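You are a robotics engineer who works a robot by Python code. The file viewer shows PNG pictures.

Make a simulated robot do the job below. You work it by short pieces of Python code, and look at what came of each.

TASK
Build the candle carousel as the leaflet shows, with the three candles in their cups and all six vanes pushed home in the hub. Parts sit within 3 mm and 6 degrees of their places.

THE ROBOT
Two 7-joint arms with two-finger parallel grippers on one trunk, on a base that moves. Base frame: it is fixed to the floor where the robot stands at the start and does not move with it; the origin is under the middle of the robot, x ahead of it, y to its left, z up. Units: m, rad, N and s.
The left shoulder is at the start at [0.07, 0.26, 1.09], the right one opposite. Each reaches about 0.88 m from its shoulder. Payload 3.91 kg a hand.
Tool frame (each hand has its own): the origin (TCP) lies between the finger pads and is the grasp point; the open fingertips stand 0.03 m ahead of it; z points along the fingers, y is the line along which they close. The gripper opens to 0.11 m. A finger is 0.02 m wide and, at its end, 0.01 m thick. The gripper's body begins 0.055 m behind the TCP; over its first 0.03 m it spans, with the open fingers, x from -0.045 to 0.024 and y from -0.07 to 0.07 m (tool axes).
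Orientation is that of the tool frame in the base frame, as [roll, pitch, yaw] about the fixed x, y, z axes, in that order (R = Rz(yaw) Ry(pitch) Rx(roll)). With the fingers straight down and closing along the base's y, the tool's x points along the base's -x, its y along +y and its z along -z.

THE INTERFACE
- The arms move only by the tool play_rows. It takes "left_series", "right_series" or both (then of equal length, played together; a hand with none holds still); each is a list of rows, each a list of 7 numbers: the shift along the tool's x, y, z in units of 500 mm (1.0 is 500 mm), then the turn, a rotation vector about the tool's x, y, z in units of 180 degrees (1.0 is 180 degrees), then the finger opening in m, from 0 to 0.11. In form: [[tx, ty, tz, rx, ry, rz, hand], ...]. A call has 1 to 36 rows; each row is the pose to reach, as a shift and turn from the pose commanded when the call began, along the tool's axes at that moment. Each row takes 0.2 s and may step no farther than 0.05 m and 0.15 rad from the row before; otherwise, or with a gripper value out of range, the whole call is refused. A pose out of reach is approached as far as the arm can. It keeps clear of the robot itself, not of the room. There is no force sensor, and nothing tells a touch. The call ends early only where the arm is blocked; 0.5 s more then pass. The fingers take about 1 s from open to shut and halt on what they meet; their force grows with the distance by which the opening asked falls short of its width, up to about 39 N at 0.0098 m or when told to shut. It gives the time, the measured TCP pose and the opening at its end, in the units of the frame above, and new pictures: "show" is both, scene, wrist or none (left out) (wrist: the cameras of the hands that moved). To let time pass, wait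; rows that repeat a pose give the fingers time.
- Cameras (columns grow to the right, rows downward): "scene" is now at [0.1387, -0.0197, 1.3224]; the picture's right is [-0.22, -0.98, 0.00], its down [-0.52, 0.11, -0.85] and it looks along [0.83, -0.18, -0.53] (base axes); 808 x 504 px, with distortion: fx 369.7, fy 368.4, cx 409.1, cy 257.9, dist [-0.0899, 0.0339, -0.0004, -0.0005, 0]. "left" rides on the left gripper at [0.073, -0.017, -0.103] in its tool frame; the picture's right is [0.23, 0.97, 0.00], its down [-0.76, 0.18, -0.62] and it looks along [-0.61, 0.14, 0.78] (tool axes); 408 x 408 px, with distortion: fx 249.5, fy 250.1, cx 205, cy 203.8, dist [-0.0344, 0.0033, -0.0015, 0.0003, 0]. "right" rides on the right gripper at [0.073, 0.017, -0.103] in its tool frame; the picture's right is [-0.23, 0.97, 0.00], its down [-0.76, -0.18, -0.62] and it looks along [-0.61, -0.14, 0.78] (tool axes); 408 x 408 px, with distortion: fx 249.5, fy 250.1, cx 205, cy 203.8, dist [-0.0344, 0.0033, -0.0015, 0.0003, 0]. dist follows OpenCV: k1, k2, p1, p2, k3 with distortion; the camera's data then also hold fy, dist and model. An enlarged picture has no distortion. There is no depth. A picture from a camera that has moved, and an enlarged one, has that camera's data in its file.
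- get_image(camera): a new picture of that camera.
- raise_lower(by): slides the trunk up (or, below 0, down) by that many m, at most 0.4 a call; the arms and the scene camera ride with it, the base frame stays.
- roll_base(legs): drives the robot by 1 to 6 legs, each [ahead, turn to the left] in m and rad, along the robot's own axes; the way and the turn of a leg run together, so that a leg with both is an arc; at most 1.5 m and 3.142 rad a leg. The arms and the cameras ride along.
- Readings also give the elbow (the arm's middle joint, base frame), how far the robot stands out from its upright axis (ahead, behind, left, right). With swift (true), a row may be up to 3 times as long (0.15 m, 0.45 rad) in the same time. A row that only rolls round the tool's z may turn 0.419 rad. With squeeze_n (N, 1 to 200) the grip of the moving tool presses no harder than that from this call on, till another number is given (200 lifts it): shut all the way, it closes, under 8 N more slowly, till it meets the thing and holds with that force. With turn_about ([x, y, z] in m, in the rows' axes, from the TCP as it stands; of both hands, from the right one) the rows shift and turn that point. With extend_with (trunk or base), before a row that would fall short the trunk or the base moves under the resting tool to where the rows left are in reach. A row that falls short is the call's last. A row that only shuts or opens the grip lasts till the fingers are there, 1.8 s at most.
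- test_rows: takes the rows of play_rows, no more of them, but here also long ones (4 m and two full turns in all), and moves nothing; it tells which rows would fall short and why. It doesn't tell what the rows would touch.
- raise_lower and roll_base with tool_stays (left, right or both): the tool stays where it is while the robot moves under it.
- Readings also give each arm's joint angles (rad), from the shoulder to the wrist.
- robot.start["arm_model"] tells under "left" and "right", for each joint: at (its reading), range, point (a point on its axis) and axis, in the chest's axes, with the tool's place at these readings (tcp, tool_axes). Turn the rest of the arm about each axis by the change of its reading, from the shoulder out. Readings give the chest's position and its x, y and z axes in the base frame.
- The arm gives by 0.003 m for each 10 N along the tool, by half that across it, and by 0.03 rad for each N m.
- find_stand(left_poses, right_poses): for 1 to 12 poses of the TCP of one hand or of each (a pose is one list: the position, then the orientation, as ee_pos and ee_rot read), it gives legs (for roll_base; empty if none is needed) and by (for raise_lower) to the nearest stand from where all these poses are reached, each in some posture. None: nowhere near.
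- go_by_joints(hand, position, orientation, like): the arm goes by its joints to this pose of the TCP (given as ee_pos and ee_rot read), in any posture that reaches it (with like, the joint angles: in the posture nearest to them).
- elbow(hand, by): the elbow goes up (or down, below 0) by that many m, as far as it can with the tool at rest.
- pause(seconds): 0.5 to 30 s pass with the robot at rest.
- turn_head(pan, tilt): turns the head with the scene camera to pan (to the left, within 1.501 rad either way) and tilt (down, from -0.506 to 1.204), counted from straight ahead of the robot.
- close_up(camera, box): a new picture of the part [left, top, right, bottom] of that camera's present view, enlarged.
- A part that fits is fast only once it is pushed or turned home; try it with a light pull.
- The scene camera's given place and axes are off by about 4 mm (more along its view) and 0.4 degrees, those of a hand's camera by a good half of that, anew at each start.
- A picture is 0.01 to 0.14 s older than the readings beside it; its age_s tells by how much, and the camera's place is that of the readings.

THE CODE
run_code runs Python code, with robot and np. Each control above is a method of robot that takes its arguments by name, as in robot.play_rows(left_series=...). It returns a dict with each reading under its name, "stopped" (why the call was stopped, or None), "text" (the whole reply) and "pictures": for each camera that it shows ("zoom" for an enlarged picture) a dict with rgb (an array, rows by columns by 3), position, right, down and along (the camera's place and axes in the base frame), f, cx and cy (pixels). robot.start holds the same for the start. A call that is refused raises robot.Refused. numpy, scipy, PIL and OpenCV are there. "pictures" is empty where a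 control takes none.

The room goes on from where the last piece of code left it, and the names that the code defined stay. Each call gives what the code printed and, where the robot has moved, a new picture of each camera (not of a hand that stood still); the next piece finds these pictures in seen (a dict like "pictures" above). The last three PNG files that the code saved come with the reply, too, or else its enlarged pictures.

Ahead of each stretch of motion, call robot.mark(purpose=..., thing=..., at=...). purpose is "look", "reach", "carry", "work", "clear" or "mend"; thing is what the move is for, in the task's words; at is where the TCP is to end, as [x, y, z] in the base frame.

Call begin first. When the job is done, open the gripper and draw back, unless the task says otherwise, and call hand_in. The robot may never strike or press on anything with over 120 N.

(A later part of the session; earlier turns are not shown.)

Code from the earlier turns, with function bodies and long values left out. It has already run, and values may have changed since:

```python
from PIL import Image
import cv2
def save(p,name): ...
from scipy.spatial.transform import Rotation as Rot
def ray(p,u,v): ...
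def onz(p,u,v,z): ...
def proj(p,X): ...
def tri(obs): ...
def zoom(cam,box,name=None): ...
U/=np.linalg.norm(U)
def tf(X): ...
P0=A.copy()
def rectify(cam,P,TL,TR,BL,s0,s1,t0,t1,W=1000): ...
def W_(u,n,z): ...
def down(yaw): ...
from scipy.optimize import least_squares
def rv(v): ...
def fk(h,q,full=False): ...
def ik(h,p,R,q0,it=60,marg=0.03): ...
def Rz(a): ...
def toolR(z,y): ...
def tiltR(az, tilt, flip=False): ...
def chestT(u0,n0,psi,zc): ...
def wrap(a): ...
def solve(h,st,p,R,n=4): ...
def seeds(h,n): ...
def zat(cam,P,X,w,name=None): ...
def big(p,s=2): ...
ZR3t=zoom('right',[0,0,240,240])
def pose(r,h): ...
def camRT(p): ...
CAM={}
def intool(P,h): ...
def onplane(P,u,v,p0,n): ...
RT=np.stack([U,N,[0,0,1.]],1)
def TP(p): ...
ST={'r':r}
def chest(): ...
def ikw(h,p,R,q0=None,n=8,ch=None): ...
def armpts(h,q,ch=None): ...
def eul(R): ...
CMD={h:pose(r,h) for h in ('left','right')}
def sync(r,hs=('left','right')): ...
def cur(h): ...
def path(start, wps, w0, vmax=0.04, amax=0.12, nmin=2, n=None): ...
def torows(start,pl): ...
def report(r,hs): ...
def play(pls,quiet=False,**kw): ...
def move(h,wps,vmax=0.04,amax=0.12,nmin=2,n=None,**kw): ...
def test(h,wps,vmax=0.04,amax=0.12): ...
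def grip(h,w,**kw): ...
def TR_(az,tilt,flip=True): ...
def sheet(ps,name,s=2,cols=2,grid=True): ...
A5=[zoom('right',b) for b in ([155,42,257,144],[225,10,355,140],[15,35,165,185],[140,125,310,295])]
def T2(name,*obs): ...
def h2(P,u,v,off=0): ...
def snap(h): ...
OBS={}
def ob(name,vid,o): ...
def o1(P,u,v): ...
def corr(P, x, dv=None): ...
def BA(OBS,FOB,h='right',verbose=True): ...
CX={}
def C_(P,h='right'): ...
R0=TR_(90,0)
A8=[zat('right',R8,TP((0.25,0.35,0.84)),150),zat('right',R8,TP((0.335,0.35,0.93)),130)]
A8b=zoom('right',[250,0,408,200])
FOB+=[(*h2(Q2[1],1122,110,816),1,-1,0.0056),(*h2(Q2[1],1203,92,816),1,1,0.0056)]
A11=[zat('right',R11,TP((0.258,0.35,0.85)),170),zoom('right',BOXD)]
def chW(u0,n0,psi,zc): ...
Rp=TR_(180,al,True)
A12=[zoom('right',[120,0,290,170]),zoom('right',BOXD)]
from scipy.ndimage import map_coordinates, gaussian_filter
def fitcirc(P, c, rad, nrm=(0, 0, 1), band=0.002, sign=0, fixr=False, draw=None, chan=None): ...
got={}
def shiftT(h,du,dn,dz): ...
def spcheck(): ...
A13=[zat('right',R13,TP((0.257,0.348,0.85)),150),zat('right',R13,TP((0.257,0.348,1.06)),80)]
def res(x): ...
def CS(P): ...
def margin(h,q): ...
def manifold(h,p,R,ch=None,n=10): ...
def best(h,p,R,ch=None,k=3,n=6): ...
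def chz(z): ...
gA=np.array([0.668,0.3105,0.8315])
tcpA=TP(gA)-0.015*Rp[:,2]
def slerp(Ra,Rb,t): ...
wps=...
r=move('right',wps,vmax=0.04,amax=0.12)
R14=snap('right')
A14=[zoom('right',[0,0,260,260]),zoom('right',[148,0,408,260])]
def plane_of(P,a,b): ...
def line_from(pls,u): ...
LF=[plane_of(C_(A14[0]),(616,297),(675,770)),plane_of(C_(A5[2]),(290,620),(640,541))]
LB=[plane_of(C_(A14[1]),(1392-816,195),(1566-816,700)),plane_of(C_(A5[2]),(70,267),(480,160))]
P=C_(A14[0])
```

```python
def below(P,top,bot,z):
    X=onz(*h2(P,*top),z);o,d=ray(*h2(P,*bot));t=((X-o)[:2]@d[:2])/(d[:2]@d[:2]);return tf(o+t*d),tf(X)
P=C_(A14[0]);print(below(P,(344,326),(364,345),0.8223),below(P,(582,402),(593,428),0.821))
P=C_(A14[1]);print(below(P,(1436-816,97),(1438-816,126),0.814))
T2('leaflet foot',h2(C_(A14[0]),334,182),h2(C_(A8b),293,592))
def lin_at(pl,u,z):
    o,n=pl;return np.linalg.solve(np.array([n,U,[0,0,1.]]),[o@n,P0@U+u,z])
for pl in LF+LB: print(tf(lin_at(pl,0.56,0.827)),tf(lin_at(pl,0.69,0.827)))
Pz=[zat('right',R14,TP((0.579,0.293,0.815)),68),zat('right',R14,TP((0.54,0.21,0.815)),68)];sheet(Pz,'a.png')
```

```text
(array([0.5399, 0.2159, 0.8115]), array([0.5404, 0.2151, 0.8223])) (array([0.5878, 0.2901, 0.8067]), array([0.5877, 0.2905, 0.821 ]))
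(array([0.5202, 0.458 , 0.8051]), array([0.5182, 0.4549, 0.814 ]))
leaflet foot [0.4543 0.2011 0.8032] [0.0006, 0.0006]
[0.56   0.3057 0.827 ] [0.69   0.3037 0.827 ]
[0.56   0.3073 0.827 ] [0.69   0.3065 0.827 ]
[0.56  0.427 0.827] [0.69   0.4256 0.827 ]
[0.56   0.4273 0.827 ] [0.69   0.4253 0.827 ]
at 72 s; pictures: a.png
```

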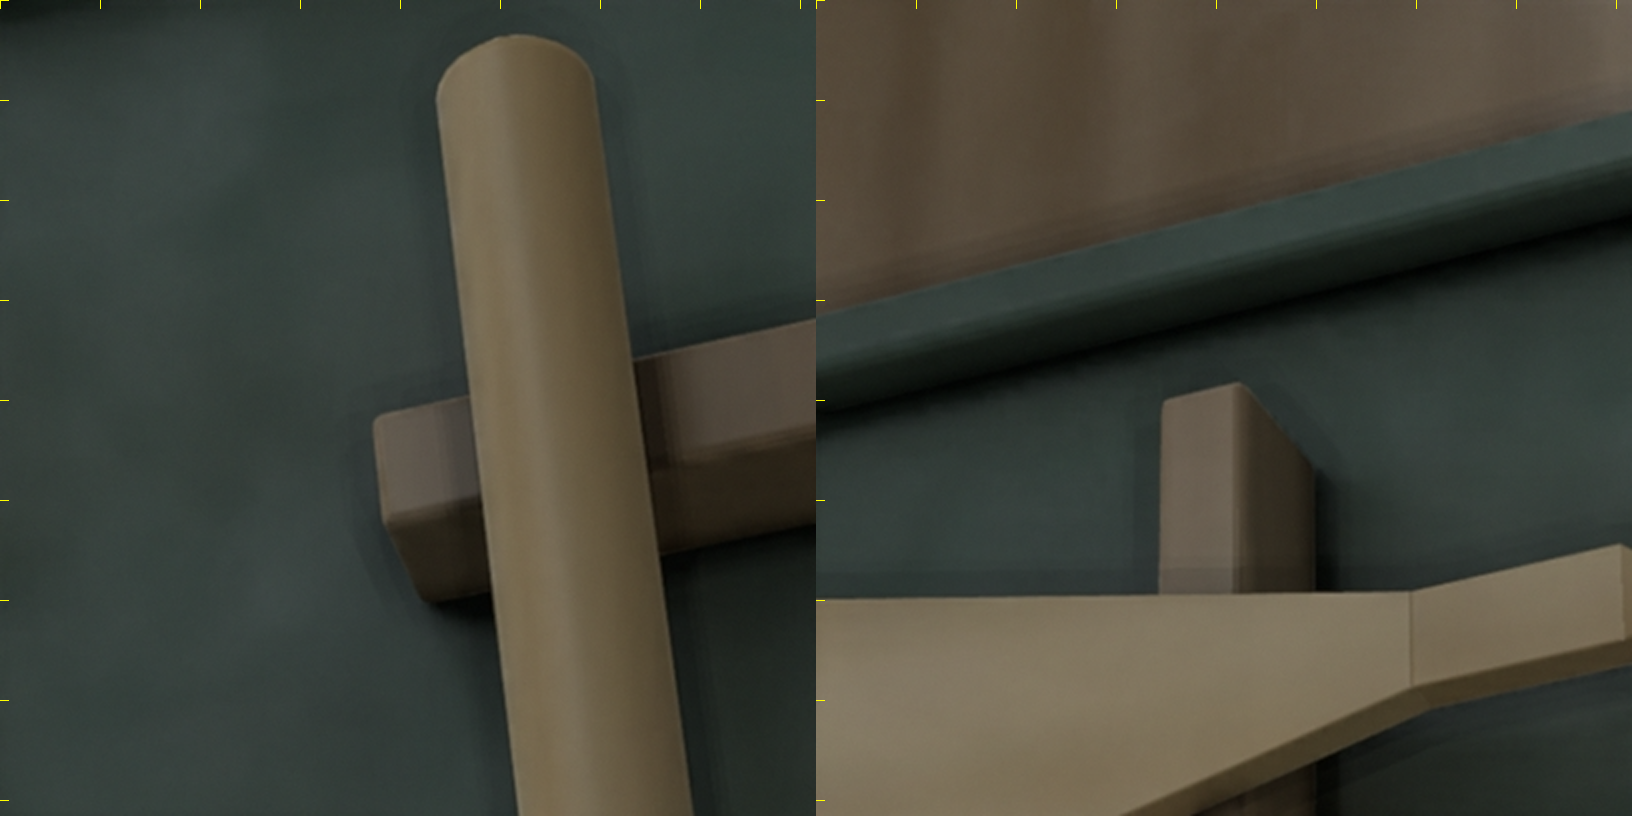

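```python
Rp2=Rz(np.radians(-0.75))@Rp
gA=np.array([0.668,0.3043,0.827]);tcpA=TP(gA)-0.0165*Rp2[:,2]
wps=[(tcpA+np.array([0,0,0.02]),Rp2,0.03),(tcpA,Rp2,0.026)]
test('right',wps,vmax=0.015)
r=move('right',wps,vmax=0.015)
R15=snap('right');BOXL=[120,30,290,200];BOXR=[248,0,408,160];BOXG=[150,130,270,250]
A15=[zoom('right',BOXL),zoom('right',BOXG)];sheet(A15,'a.png')
print(armpts('right',np.array(r['right_joint angles'])))
```

```text
every row is in reach
["right joints allow a turn about the tool's z of: [6.283, -1.571]"]
right t=73.4 tcp [0.6834 0.3041 0.8359] err mm [ 1.9 -0.  -0.6] deg [-0.28  0.29  0.15] w 0.0256 q [-0.42  1.   -0.84  0.44  1.13  1.21 -1.51] chest z 1.3399 stopped None
[[ 0.5139 -0.0899  1.3399]
 [ 0.7518  0.1157  1.1271]
 [ 0.8639  0.2302  0.9564]
 [ 0.8394  0.3027  0.9442]
 [ 0.6833  0.3035  0.8359]]
at 73 s; pictures: scene, right, a.png
```

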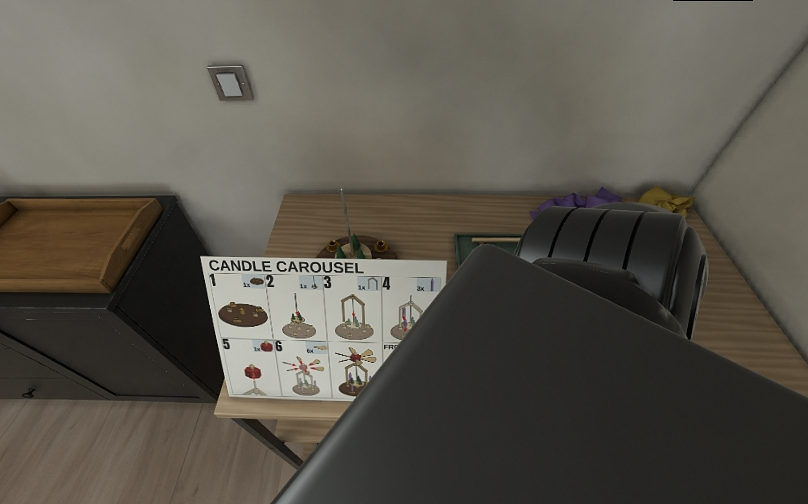

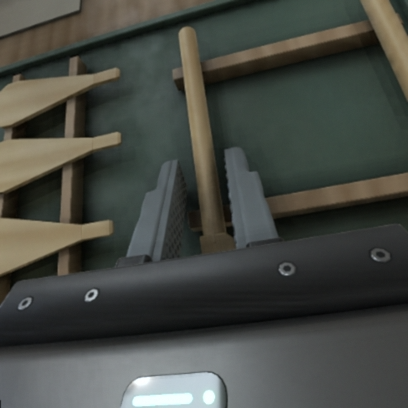

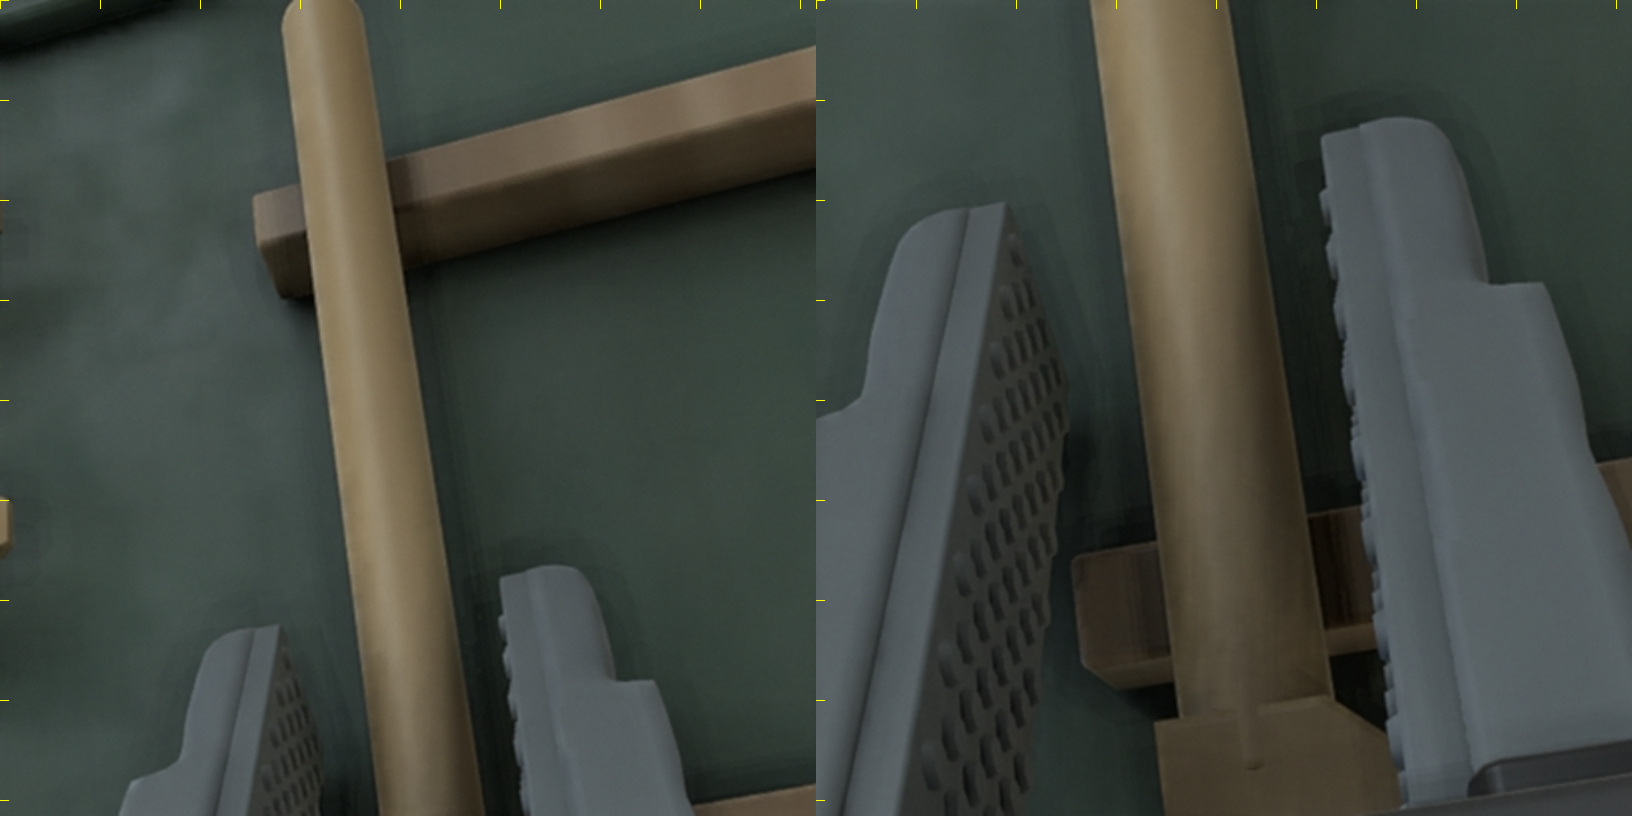

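```python
def fitcyl(P,a,b,rad,n=30,band=9,draw=None,sign=0,chan=None):
    # refine the two outline lines of a cylinder whose axis runs roughly from a to b; returns a point and the direction
    g=P['rgb'].astype(float);g=gaussian_filter(g.mean(2) if chan is None else g@np.array(chan,float),0.7);o=np.array(P['position']);ns=[];H,Wd=g.shape
    a=np.array(a,float);b=np.array(b,float);ax=(b-a)/np.linalg.norm(b-a)
    for sg in (1,-1):
        X=a+np.linspace(0,1,n)[:,None]*(b-a);sd=np.cross(ax,X-o);sd/=np.linalg.norm(sd,axis=1)[:,None]
        q=proj(P,X+sg*rad*sd);t=q[-1]-q[0];t/=np.linalg.norm(t);nr=np.array([-t[1],t[0]])
        if nr@(q[n//2]-proj(P,X[n//2])[0])<0: nr=-nr
        ss=np.linspace(-band,band,8*band+1);Q=q[:,None,:]+ss[None,:,None]*nr
        I=map_coordinates(g,[Q[...,1].ravel(),Q[...,0].ravel()],order=1,mode='nearest').reshape(n,-1);G=np.gradient(I,axis=1);G=np.abs(G) if sign==0 else sign*G
        k=G.argmax(1);off=ss[k];tt=np.linspace(-1,1,n);ok=(q[:,0]>2)&(q[:,0]<Wd-3)&(q[:,1]>2)&(q[:,1]<H-3)
        s=least_squares(lambda x:(x[0]+x[1]*tt-off)[ok],[np.median(off[ok]),0],loss='cauchy',f_scale=0.4)
        E=q+(s.x[0]+s.x[1]*tt)[:,None]*nr
        if draw is not None:
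            for e in E: cv2.circle(draw,(int(e[0]*2+1),int(e[1]*2+1)),1,(255,0,0),-1)
        nn=np.cross(ray(P,*E[0])[1],ray(P,*E[-1])[1]);nn/=np.linalg.norm(nn)
        if nn@sd[n//2]*sg>0: nn=-nn
        ns.append(nn)
    d=np.cross(*ns);d/=np.linalg.norm(d);d*=np.sign(d@ax)
    m=(a+b)/2;c=np.linalg.solve(np.array([ns[0],ns[1],d]),[ns[0]@o+rad,ns[1]@o+rad,d@m])
    nm=ns[0]-ns[1];return c,d,(o,nm/np.linalg.norm(nm))
r=play({'right':[(*CMD['right'],0.0)]*4})
BOXL=[110,10,290,190]
A16=[zoom('right',BOXL),zoom('right',BOXR)];p,R=cur('right');ims=[big(a).copy() for a in A16]
c,d,_=fitcyl(C_(A16[0]),TP((0.57,0.3056,0.827)),TP((0.645,0.3046,0.827)),0.006,draw=ims[0],chan=(1,0,-0.5),sign=-1);print(tf(c),RT.T@d,R.T@(c-p),R.T@d)
c,d,_=fitcyl(C_(A16[1]),TP((0.58,0.427,0.827)),TP((0.63,0.4262,0.827)),0.006,draw=ims[1],chan=(1,0,-0.5),sign=-1,band=14);print(tf(c),RT.T@d,R.T@(c-p),R.T@d)
Image.fromarray(np.hstack(ims)).save('a.png')
```

```text
["right joints allow a turn about the tool's z of: [6.283, -1.571]"]
right t=74.7 tcp [0.6835 0.3042 0.8356] err mm [ 2.   0.  -0.9] deg [-0.31  0.24  0.2 ] w 0.0107 q [-0.42  1.   -0.84  0.44  1.13  1.21 -1.51] chest z 1.3399 stopped None
[0.6075 0.3045 0.8279] [ 0.9999 -0.0092  0.0061] [ 0.037  -0.0003  0.0668] [-0.5652  0.0004 -0.8249]
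[0.605  0.4245 0.8275] [ 0.9999 -0.0127  0.011 ] [0.0394 0.1196 0.0697] [-0.5612 -0.0032 -0.8277]
at 75 s; pictures: scene, right, a.png
```

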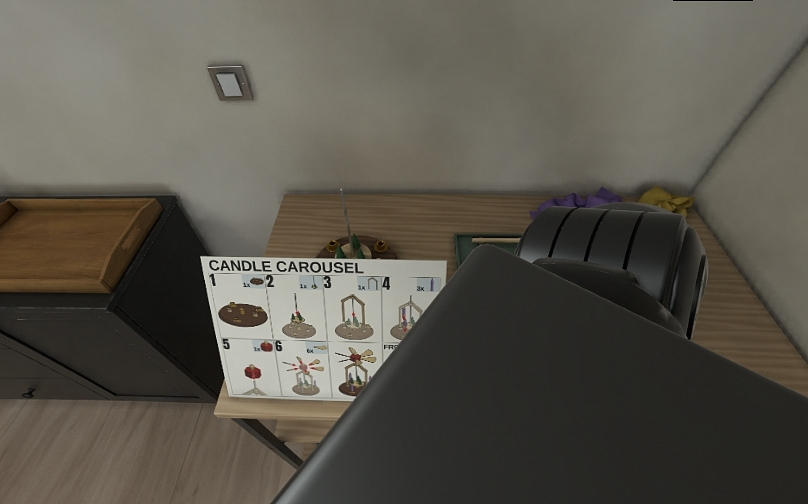

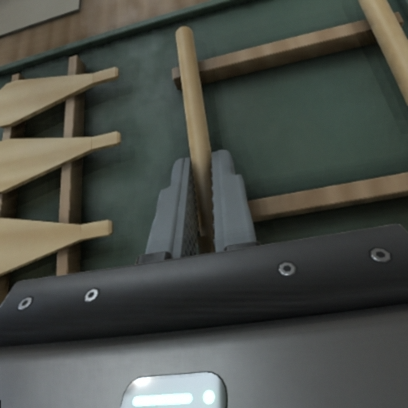

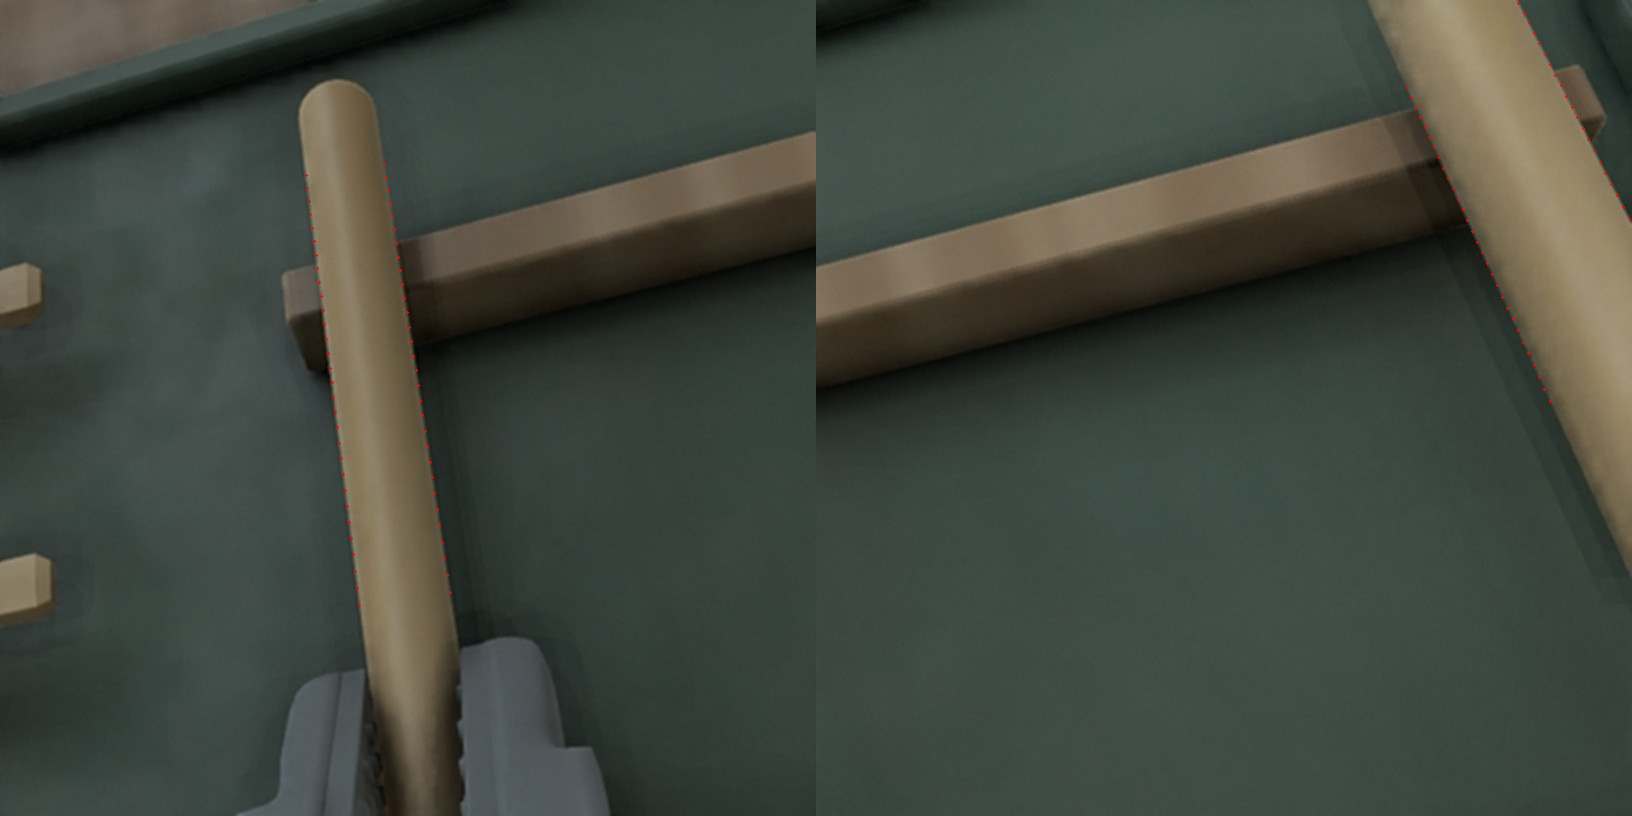

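```python
p,R=cur('right')
# keep the tool pose that goes with the pictures
def toolof(P,h):
    c,Rc=camRT(P);Rc=Rot.from_matrix(Rc).as_matrix();Rt=Rc@CAM[h][1].T;return c-Rt@CAM[h][0],Rt
pp,RR=toolof(A16[0],'right');print((pp-p)*1e3,np.degrees(Rot.from_matrix(RR@R.T).as_rotvec()))
ft=tf(onz(*h2(C_(A16[0]),333,79),0.8337));print(ft)
up=RT@np.array([1,-0.0105,0.003]);up/=np.linalg.norm(up);mm=np.array([0,0,1.]);mm-=up*(up@mm);mm/=np.linalg.norm(mm);ll=np.cross(up,mm)
fF=TP((ft[0],0.3045+0.0105*(0.6075-ft[0]),0.8277));orig=fF-0.06*ll
Ra=np.stack([ll,-mm,up],1);print(np.linalg.det(Ra))
ARCH=(R.T@(orig-p),R.T@Ra);print(ARCH)
robot.mark(purpose='carry',thing='arch',at=list(TP((0.317,0.339,0.944))))
r=move('right',[(shiftT('right',0,0,0.035),Rp2)],vmax=0.012)
def archcheck(name='a.png'):
    A=[zoom('right',BOXL),zoom('right',BOXR)];ims=[big(a).copy() for a in A];p,R=cur('right');o=p+R@ARCH[0];Ra=R@ARCH[1]
    for k,(sx,z0,z1) in enumerate([(0.06,0.01,0.085),(-0.06,0.025,0.07)]):
        c,d,_=fitcyl(C_(A[k]),o+Ra@[sx,0,z0],o+Ra@[sx,0,z1],0.006,draw=ims[k],band=7 if k==0 else 12,chan=(1,0,-0.5));print('leg in arch frame',Ra.T@(c-o),Ra.T@d)
    Image.fromarray(np.hstack(ims)).save(name);return A
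A17=archcheck()
```

```text
[-0.7112  0.2071 -0.0443] [-0.0632  0.1043  0.023 ]
[0.5601 0.306  0.8337]
1.0
(array([0.0641, 0.0597, 0.1057]), array([[-0.004 , -0.8232, -0.5678],
       [-1.    ,  0.0055, -0.0009],
       [ 0.0039,  0.5677, -0.8232]]))
["right joints allow a turn about the tool's z of: [6.283, -1.745]"]
right t=76.1 tcp [0.683  0.3039 0.8706] err mm [ 1.5 -0.2 -0.9] deg [-0.41  0.01  0.17] w 0.0107 q [-0.54  1.17 -1.    0.69  1.25  0.95 -1.47] chest z 1.3386 stopped None
leg in arch frame [0.0595 0.0002 0.0475] [-0.0022  0.0074  1.    ]
leg in arch frame [-0.0605  0.0004  0.0475] [-0.0094  0.0079  0.9999]
at 76 s; pictures: scene, right, a.png
```

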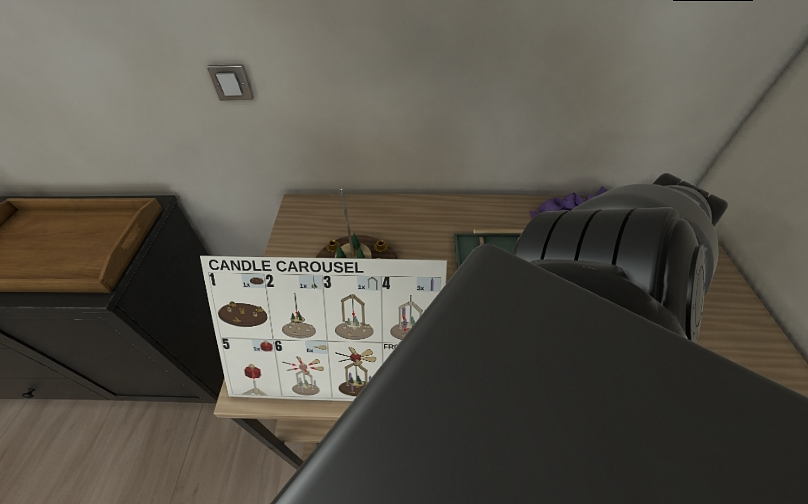

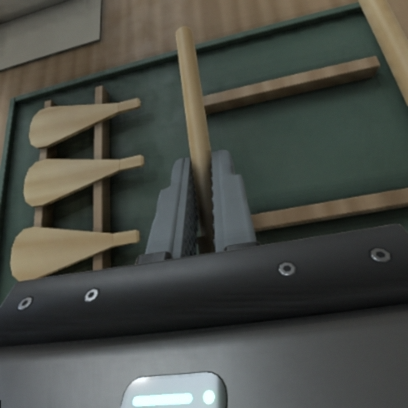

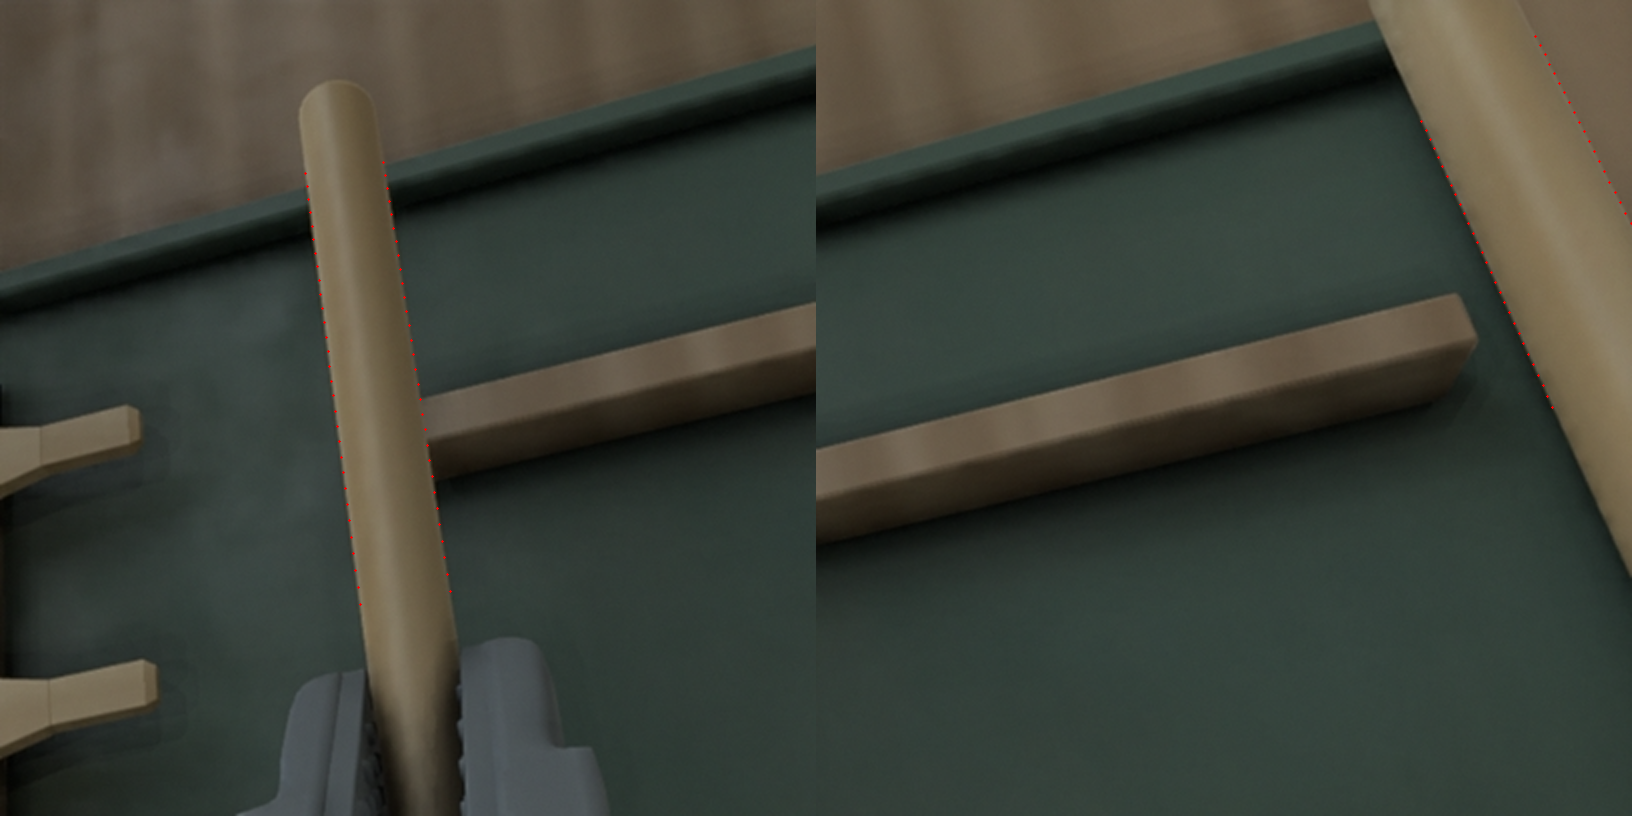

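```python
yawS=np.arctan2(0.3472-0.3489,0.12)
def archpose(u,n,z,yaw=yawS):
    Ra=RT@Rz(yaw);R=Ra@ARCH[1].T;return TP((u,n,z))-R@ARCH[0],R
cU,cN=0.2570,0.3476
pH,RH=archpose(cU,cN,0.915);print(tf(pH))
wps=[(TP((0.67,0.31,0.95)),slerp(Rp2,RH,0.12)),(TP((0.59,0.335,1.045)),slerp(Rp2,RH,0.55)),archpose(0.42,0.378,0.94),archpose(0.29,0.378,0.935),archpose(cU+0.003,0.360,0.925),(pH,RH)]
AP=np.array([[sx*0.06,0,z] for sx in (1,-1) for z in np.linspace(0,0.145,8)]+[[sx*0.03,0,0.17] for sx in (1,-1)]+[[0,0,0.175],[0,0,0.196]])
def segd(X,a,b):
    a=np.array(a);b=np.array(b);t=np.clip((X-a)@(b-a)/((b-a)@(b-a)),0,1);return np.linalg.norm(X-a-t[:,None]*(b-a),axis=1)
for p,R,w in path(CMD['right'],wps,0,0.03,0.11):
    X=np.array([tf(p+R@(ARCH[0]+ARCH[1]@a)) for a in AP]);Hn=np.array([tf(p+R@np.array(a)) for a in [(0.073,0.017,-0.103),(0,0,-0.19),(0.024,0.07,-0.055),(0.024,-0.07,-0.055),(-0.024,0.07,-0.055)]])
    print(tf(p),'zmin %.3f'%X[:,2].min(),'spindle %.3f %.3f'%(segd(X,(cU,cN,0.86),(cU,cN,1.065)).min(),segd(Hn,(cU,cN,0.86),(cU,cN,1.065)).min()),'leaflet %.3f'%segd(Hn,(0.03,0.172,1.068),(0.453,0.157,1.068)).min())
test('right',wps+[archpose(cU,cN,0.815)],vmax=0.03,amax=0.11)
```

```text
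[0.3164 0.3392 1.0384]
[0.6804 0.3048 0.883 ] zmin 0.872 spindle 0.303 0.454 leaflet 0.301
[0.6774 0.3065 0.9106] zmin 0.894 spindle 0.301 0.446 leaflet 0.289
[0.6729 0.3087 0.9385] zmin 0.915 spindle 0.290 0.434 leaflet 0.278
[0.6674 0.3111 0.9577] zmin 0.927 spindle 0.279 0.422 leaflet 0.270
[0.6606 0.3137 0.9739] zmin 0.935 spindle 0.266 0.407 leaflet 0.263
[0.6525 0.3165 0.989 ] zmin 0.941 spindle 0.253 0.391 leaflet 0.256
[0.6434 0.3193 1.0026] zmin 0.946 spindle 0.239 0.374 leaflet 0.243
[0.6335 0.3222 1.0146] zmin 0.950 spindle 0.225 0.357 leaflet 0.231
[0.623  0.3253 1.025 ] zmin 0.952 spindle 0.212 0.340 leaflet 0.219
[0.6121 0.3284 1.0336] zmin 0.953 spindle 0.200 0.323 leaflet 0.207
[0.6011 0.3316 1.0403] zmin 0.953 spindle 0.188 0.307 leaflet 0.195
[0.5902 0.3349 1.0449] zmin 0.951 spindle 0.177 0.290 leaflet 0.182
[0.5796 0.3384 1.0484] zmin 0.948 spindle 0.168 0.275 leaflet 0.171
[0.5692 0.3422 1.0516] zmin 0.945 spindle 0.159 0.260 leaflet 0.160
[0.5586 0.3462 1.0545] zmin 0.943 spindle 0.152 0.246 leaflet 0.149
[0.5477 0.3503 1.0571] zmin 0.942 spindle 0.145 0.231 leaflet 0.140
[0.5361 0.3544 1.0593] zmin 0.941 spindle 0.138 0.217 leaflet 0.130
[0.5235 0.3586 1.0611] zmin 0.940 spindle 0.131 0.202 leaflet 0.122
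[0.5097 0.3626 1.0624] zmin 0.940 spindle 0.123 0.187 leaflet 0.114
[0.4944 0.3664 1.0632] zmin 0.940 spindle 0.115 0.171 leaflet 0.107
[0.4772 0.3701 1.0634] zmin 0.940 spindle 0.106 0.155 leaflet 0.103
[0.4528 0.3744 1.0631] zmin 0.940 spindle 0.084 0.130 leaflet 0.106
[0.4217 0.3781 1.0623] zmin 0.939 spindle 0.060 0.100 leaflet 0.108
[0.3887 0.3787 1.0611] zmin 0.938 spindle 0.042 0.069 leaflet 0.107
[0.3589 0.3736 1.0593] zmin 0.936 spindle 0.039 0.047 leaflet 0.100
[0.3337 0.3608 1.055 ] zmin 0.932 spindle 0.045 0.043 leaflet 0.086
[0.3171 0.3479 1.0453] zmin 0.922 spindle 0.033 0.042 leaflet 0.070
[0.3164 0.3392 1.0384] zmin 0.915 spindle 0.025 0.039 leaflet 0.060
right hand would fall short: row 29, 30, 31 (row 29: joint 1, 2 at its end (1 is at the shoulder); short by 0.014 m and 0.0 rad; another posture of the arm reaches the last pose; with extend_with the robot looks for a place from which the rows are in reach)
at 76 s; pictures: scene
```

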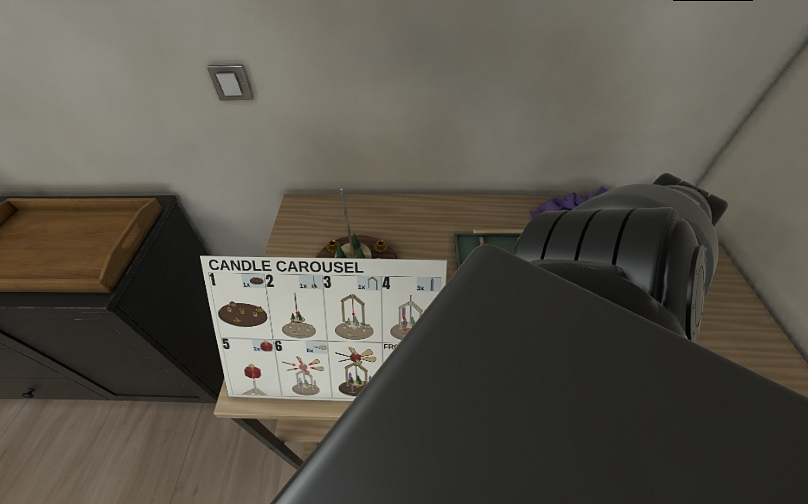

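```python
_seeds=seeds
def seeds(h,n):
    g=np.random.default_rng(2)
    return _seeds(h,n//2)+[np.array([g.uniform(-1,0.2),g.uniform(1.5,2.4),g.uniform(-0.5,0.7),g.uniform(1,2.2),g.uniform(-1.3,0),g.uniform(-1,0.5),g.uniform(-3,3)]) for k in range(n-n//2)]
for zc in (1.18,1.24,1.30):
    for z in (0.94,0.915,0.815):
        p,R=archpose(cU,cN,z);print(zc,z);best('right',p,R,chz(zc),n=8,k=2)
```

```text
1.18 0.94
    m=0.19 [-0.61  2.37  0.5   2.15 -1.28 -0.15 -2.66] [[0.51, 0.22, 1.4], [0.31, 0.2, 1.29], [0.31, 0.23, 1.22]]
    m=0.05 [ 2.46  0.85 -2.48  2.14 -1.42 -0.17 -2.67] [[0.52, 0.24, 1.37], [0.31, 0.2, 1.29], [0.31, 0.23, 1.22]]
1.18 0.915
    m=0.20 [-0.66  2.37  0.48  2.15 -1.25 -0.21 -2.63] [[0.5, 0.23, 1.38], [0.31, 0.2, 1.27], [0.31, 0.23, 1.19]]
    m=0.05 [ 2.39  0.87 -2.46  2.15 -1.42 -0.23 -2.64] [[0.52, 0.25, 1.35], [0.3, 0.2, 1.27], [0.31, 0.23, 1.19]]
1.18 0.815
    m=0.19 [-0.96  2.35  0.51  2.12 -1.18 -0.44 -2.56] [[0.47, 0.26, 1.32], [0.3, 0.21, 1.17], [0.31, 0.23, 1.09]]
    m=0.13 [ 2.09  0.89 -2.44  2.11 -1.34 -0.47 -2.58] [[0.49, 0.27, 1.29], [0.3, 0.22, 1.17], [0.31, 0.23, 1.09]]
1.24 0.94
    m=0.19 [-0.75  2.37  0.45  2.16 -1.2  -0.29 -2.59] [[0.49, 0.24, 1.43], [0.3, 0.21, 1.29], [0.31, 0.23, 1.22]]
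    m=0.05 [ 2.32  0.85 -2.52  2.15 -1.34 -0.31 -2.61] [[0.5, 0.25, 1.4], [0.3, 0.21, 1.29], [0.31, 0.23, 1.22]]
1.24 0.915
    m=0.22 [-0.85  2.33  0.54  2.14 -1.25 -0.36 -2.58] [[0.49, 0.25, 1.4], [0.3, 0.21, 1.27], [0.31, 0.23, 1.19]]
    m=0.07 [ 2.24  0.87 -2.49  2.14 -1.34 -0.37 -2.59] [[0.5, 0.26, 1.38], [0.3, 0.21, 1.27], [0.31, 0.23, 1.19]]
1.24 0.815
    m=0.18 [ 1.89  0.9  -2.37  2.04 -1.29 -0.6  -2.6 ] [[0.48, 0.28, 1.3], [0.29, 0.23, 1.17], [0.31, 0.23, 1.09]]
    m=0.07 [-1.08  2.44  0.38  2.06 -0.98 -0.53 -2.54] [[0.43, 0.26, 1.35], [0.29, 0.22, 1.17], [0.31, 0.23, 1.09]]
1.3 0.94
    m=0.21 [-0.94  2.34  0.51  2.12 -1.19 -0.43 -2.57] [[0.47, 0.26, 1.44], [0.3, 0.21, 1.29], [0.31, 0.23, 1.22]]
    m=0.12 [ 2.11  0.88 -2.45  2.12 -1.34 -0.46 -2.58] [[0.49, 0.27, 1.41], [0.3, 0.22, 1.29], [0.31, 0.23, 1.22]]
1.3 0.915
    m=0.15 [-0.97  2.41  0.39  2.11 -1.05 -0.47 -2.54] [[0.45, 0.26, 1.44], [0.29, 0.22, 1.27], [0.31, 0.23, 1.19]]
    m=0.13 [ 2.01  0.9  -2.4   2.09 -1.34 -0.52 -2.59] [[0.49, 0.28, 1.39], [0.29, 0.22, 1.27], [0.31, 0.23, 1.19]]
1.3 0.815
    m=0.26 [ 1.69  0.89 -2.31  1.94 -1.2  -0.7  -2.67] [[0.47, 0.29, 1.31], [0.29, 0.23, 1.17], [0.31, 0.23, 1.09]]
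at 76 s; pictures: none, as the robot has not moved
```

```python
r=robot.raise_lower(by=-0.135,tool_stays='right');ST['r']=r;report(r,['right']);sync(r);print(r['text'].split('\n')[-2:])
test('right',wps+[archpose(cU,cN,0.812)],vmax=0.03,amax=0.11)
```

```text
right t=78.2 tcp [0.6843 0.3033 0.8702] err mm [ 2.8 -0.9 -1.3] deg [-0.34  0.18  0.19] w 0.0107 q [-0.9   1.48 -0.99  1.05  1.46  0.66 -1.46] chest z 1.2478 stopped None
['chest axes: [[-0.3099, 0.9508, 0.0], [-0.9508, -0.3099, 0.0002], [0.0002, 0.0001, 1.0]]', 'head pan, tilt: [-0.949, 0.878]']
right hand would fall short: row 2, 3, 4, 5, 6, 7, 8, 9, 10, 11, 12, 13, 14, 15, 16 (row 2: joint 1, 5 at its end (1 is at the shoulder); short by 0.03 m and 0.07 rad; another posture of the arm reaches the last pose; with extend_with the robot looks for a place from which the rows are in reach)
at 78 s; pictures: scene, left
```

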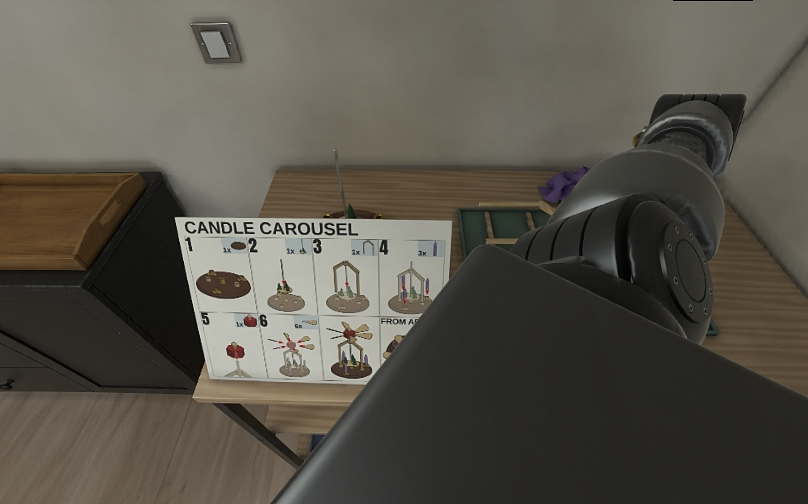

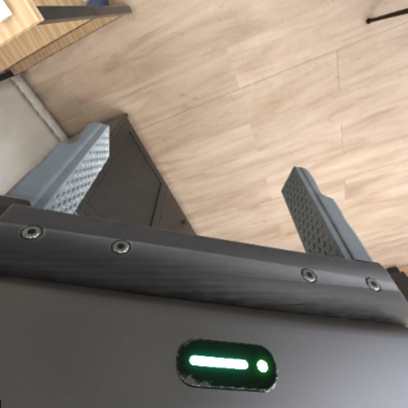

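```python
def clear_report(wps,v=0.03,a=0.11):
    zs=[];sp=[];lf=[]
    for p,R,w in path(CMD['right'],wps,0,v,a):
        X=np.array([tf(p+R@(ARCH[0]+ARCH[1]@a_)) for a_ in AP]);Hn=np.array([tf(p+R@np.array(a_)) for a_ in [(0.073,0.017,-0.103),(0,0,-0.19),(0.024,0.07,-0.055),(0.024,-0.07,-0.055),(-0.024,0.07,-0.055),(-0.024,-0.07,-0.055),(-0.045,0,-0.055)]])
        zs.append(min(X[:,2].min(),Hn[:,2].min()));sp.append(segd(np.vstack([X,Hn]),(cU,cN,0.86),(cU,cN,1.065)).min());lf.append(segd(np.vstack([X,Hn]),(0.03,0.172,1.068),(0.453,0.157,1.068)).min())
    print('zmin',np.round(zs[:10],3),'spindle %.3f leaflet %.3f'%(min(sp),min(lf)),len(zs))
Ry=Rz(np.radians(-30))@Rp2
tail=[archpose(0.42,0.378,0.94),archpose(0.29,0.378,0.935),archpose(cU+0.003,0.360,0.925),(pH,RH)]
cands={'a':[(TP((0.66,0.315,0.915)),slerp(Rp2,RH,0.25)),(TP((0.59,0.335,1.02)),slerp(Rp2,RH,0.6))]+tail,
'b':[(TP((0.675,0.31,0.905)),slerp(Ry,RH,0.05)),(TP((0.60,0.335,1.01)),slerp(Ry,RH,0.5))]+tail}
for k,w in cands.items():
    print(k);clear_report(w);test('right',w+[archpose(cU,cN,0.812)],vmax=0.03,amax=0.11)
```

```text
a
zmin [0.862 0.861 0.862 0.863 0.864 0.867 0.872 0.88  0.89  0.9  ] spindle 0.025 leaflet 0.060 28
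every row is in reach
b
zmin [0.864 0.869 0.875 0.882 0.889 0.894 0.898 0.902 0.907 0.912] spindle 0.025 leaflet 0.060 34
right hand would fall short: row 2, 3, 4, 5, 6, 7, 8 (row 2: joint 1, 5 at its end (1 is at the shoulder); short by 0.012 m and 0.157 rad; another posture of the arm reaches the last pose; with extend_with the robot looks for a place from which the rows are in reach)
at 78 s; pictures: scene
```

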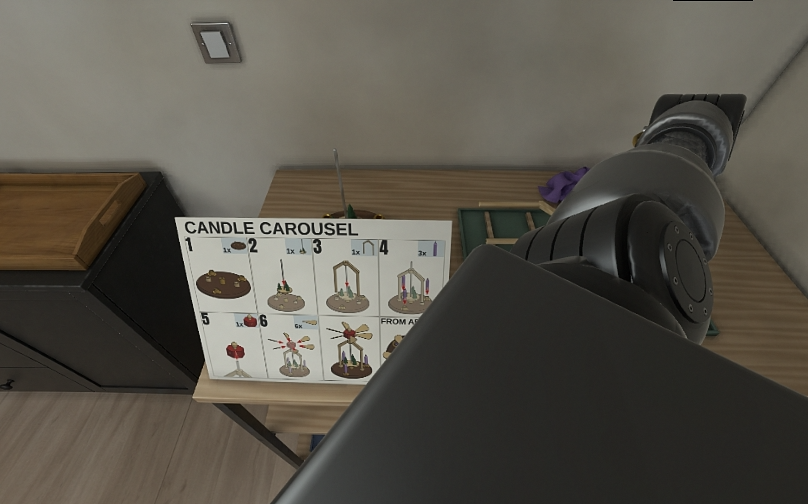

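```python
r=move('right',cands['a'][:2]+[archpose(0.36,0.378,0.938)],vmax=0.03,amax=0.10)
print(armpts('right',np.array(r['right_joint angles'])))
A18=archcheck();R18=snap('right');S18=snap('scene');B18=zat('scene',S18,TP((0.33,0.35,1.08)),200,'b.png')
```

```text
["right joints allow a turn about the tool's z of: [5.76, -0.175]"]
right t=84.0 tcp [0.4191 0.3689 1.0605] err mm [-0.4 -0.7 -0.9] deg [ 0.35 -0.17 -0.12] w 0.0107 q [-0.52  2.57 -0.33  2.22 -0.48 -0.38 -2.81] chest z 1.2475 stopped None
[[ 0.5144 -0.0891  1.2475]
 [ 0.4918  0.1904  1.5035]
 [ 0.4063  0.2426  1.2919]
 [ 0.4162  0.2615  1.2174]
 [ 0.4189  0.3703  1.0616]]
leg in arch frame [0.061  0.0014 0.0475] [-0.0011 -0.0044  1.    ]
leg in arch frame [-0.0587  0.0013  0.0475] [-0.0054 -0.      1.    ]
at 84 s; pictures: scene, right, a.png, b.png
```

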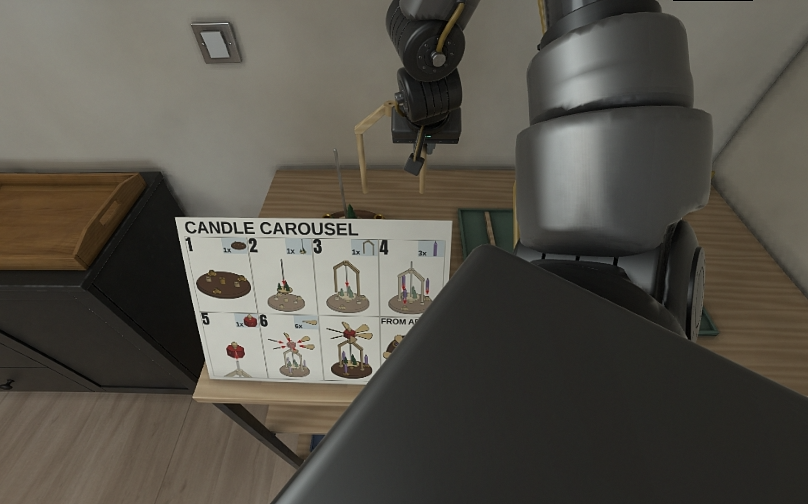

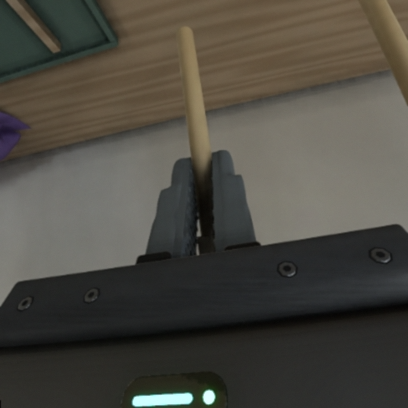

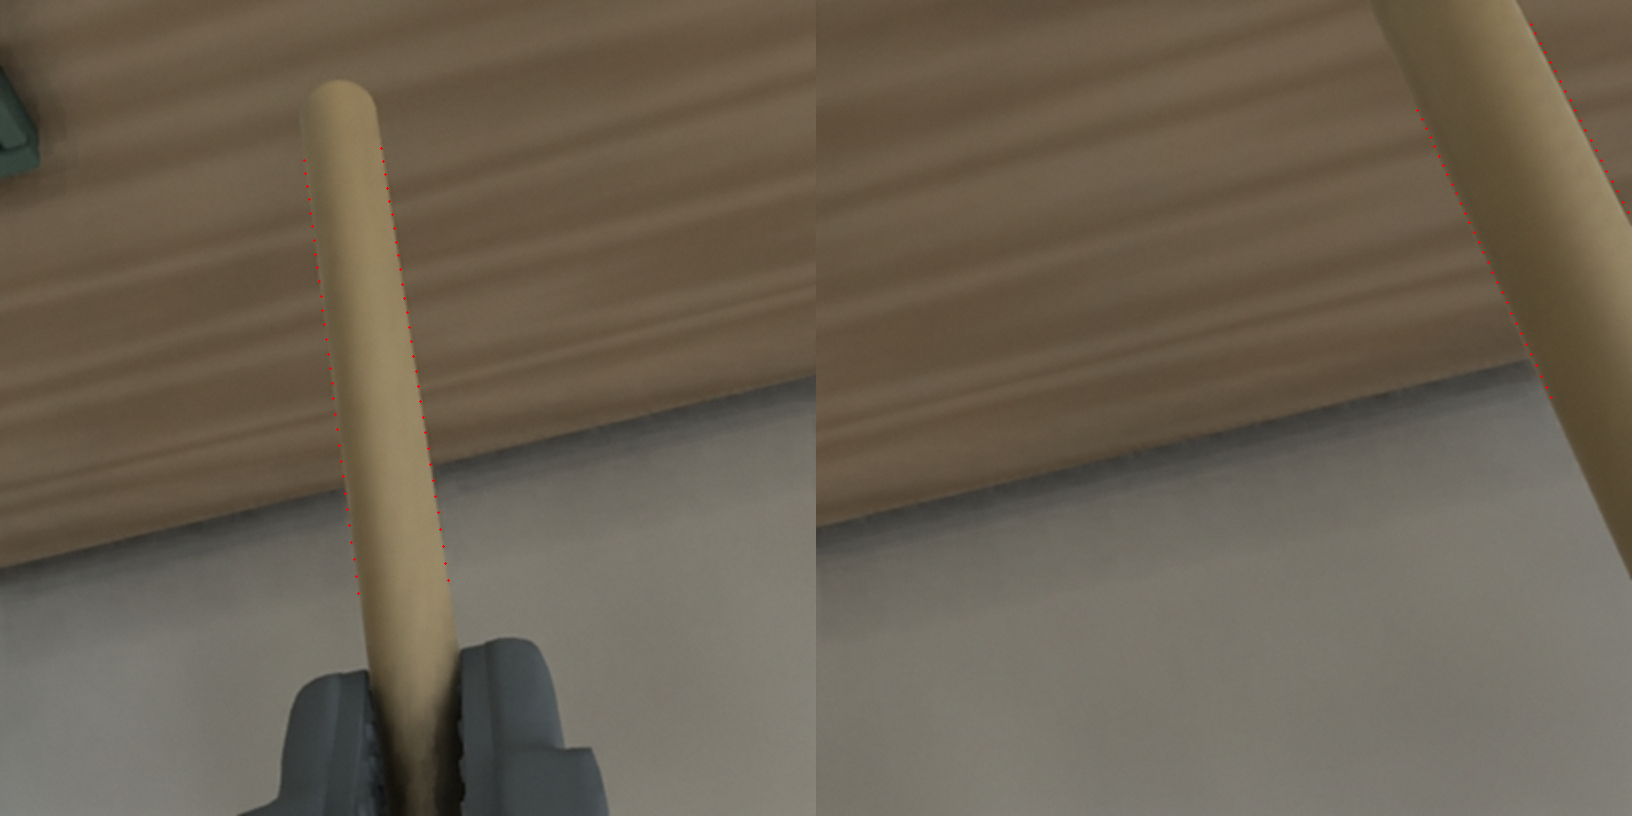

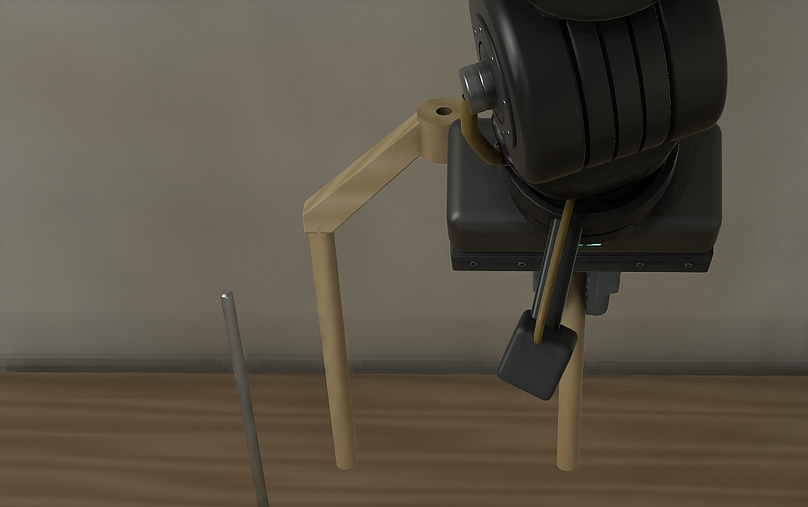

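```python
res_=[]
for A in (A13[0],A12[0],A11[0],A8[0]):
    cc=[fitcirc(C_(A),got[k],0.011,sign=-1) for k in ('s1','s2')];res_.append([tf(c[0]) for c in cc]);print(res_[-1],[c[1:] for c in cc])
spt=onz(*h2(C_(A13[1]),1227,486,816),1.0645);print('top',tf(spt), np.mean(res_,axis=(0,1)))
m_=np.mean(res_,axis=0);cU,cN=m_.mean(0)[:2];yawS=np.arctan2(*(m_[1]-m_[0])[[1,0]]);print(cU,cN,np.degrees(yawS))
wps=[archpose(0.29,0.376,0.93,yawS),archpose(cU+0.003,0.358,0.918,yawS),archpose(cU,cN,0.903,yawS)]
r=move('right',wps,vmax=0.018)
def archnow():
    p,R=cur('right');o=p+R@ARCH[0];Ra=R@ARCH[1]
    print('feet',tf(o+Ra@[-0.06,0,0]),tf(o+Ra@[0.06,0,0]),'ring',tf(o+Ra@[0,0,0.175]));return o,Ra
archnow()
S19=snap('scene');B19=zat('scene',S19,TP((0.257,0.35,1.06)),134,'b.png');A19=archcheck()
print(armpts('right',np.array(r['right_joint angles'])))
```

```text
[array([0.1973, 0.3477, 0.8385]), array([0.3166, 0.3462, 0.8385])] [(np.float64(0.01104595911282921), np.float64(0.96)), (np.float64(0.011075981702805557), np.float64(0.92))]
[array([0.1971, 0.3486, 0.8385]), array([0.3168, 0.347 , 0.8385])] [(np.float64(0.01100683448215221), np.float64(0.72)), (np.float64(0.01104519030164838), np.float64(0.77))]
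[array([0.1974, 0.3484, 0.8385]), array([0.3171, 0.3468, 0.8385])] [(np.float64(0.011011151782429443), np.float64(0.66)), (np.float64(0.011054763653281868), np.float64(0.87))]
[array([0.1983, 0.3494, 0.8385]), array([0.318 , 0.3478, 0.8385])] [(np.float64(0.01105667275872503), np.float64(0.91)), (np.float64(0.011067353456058584), np.float64(0.93))]
top [0.2565 0.3474 1.0645] [0.2573 0.3477 0.8385]
0.25732118246689584 0.34773402237714945 -0.773331736497577
["right joints allow a turn about the tool's z of: [5.585, -0.349]"]
right t=86.3 tcp [0.3174 0.3407 1.0277] err mm [0.7 1.3 1.3] deg [ 0.35 -0.17 -0.16] w 0.0107 q [-0.84  2.44  0.36  2.14 -1.07 -0.38 -2.55] chest z 1.2463 stopped None
feet [0.1984 0.3509 0.904 ] [0.3184 0.349  0.9043] ring [0.2579 0.3489 1.0791]
leg in arch frame [ 0.0598 -0.0013  0.0475] [-0.0024 -0.0033  1.    ]
leg in arch frame [-0.0613  0.0007  0.0475] [-0.0079  0.0038  1.    ]
[[ 0.5136 -0.0899  1.2465]
 [ 0.4581  0.2424  1.4217]
 [ 0.2964  0.21    1.2555]
 [ 0.3133  0.2312  1.1828]
 [ 0.3163  0.3399  1.027 ]]
at 86 s; pictures: scene, right, b.png, a.png
```

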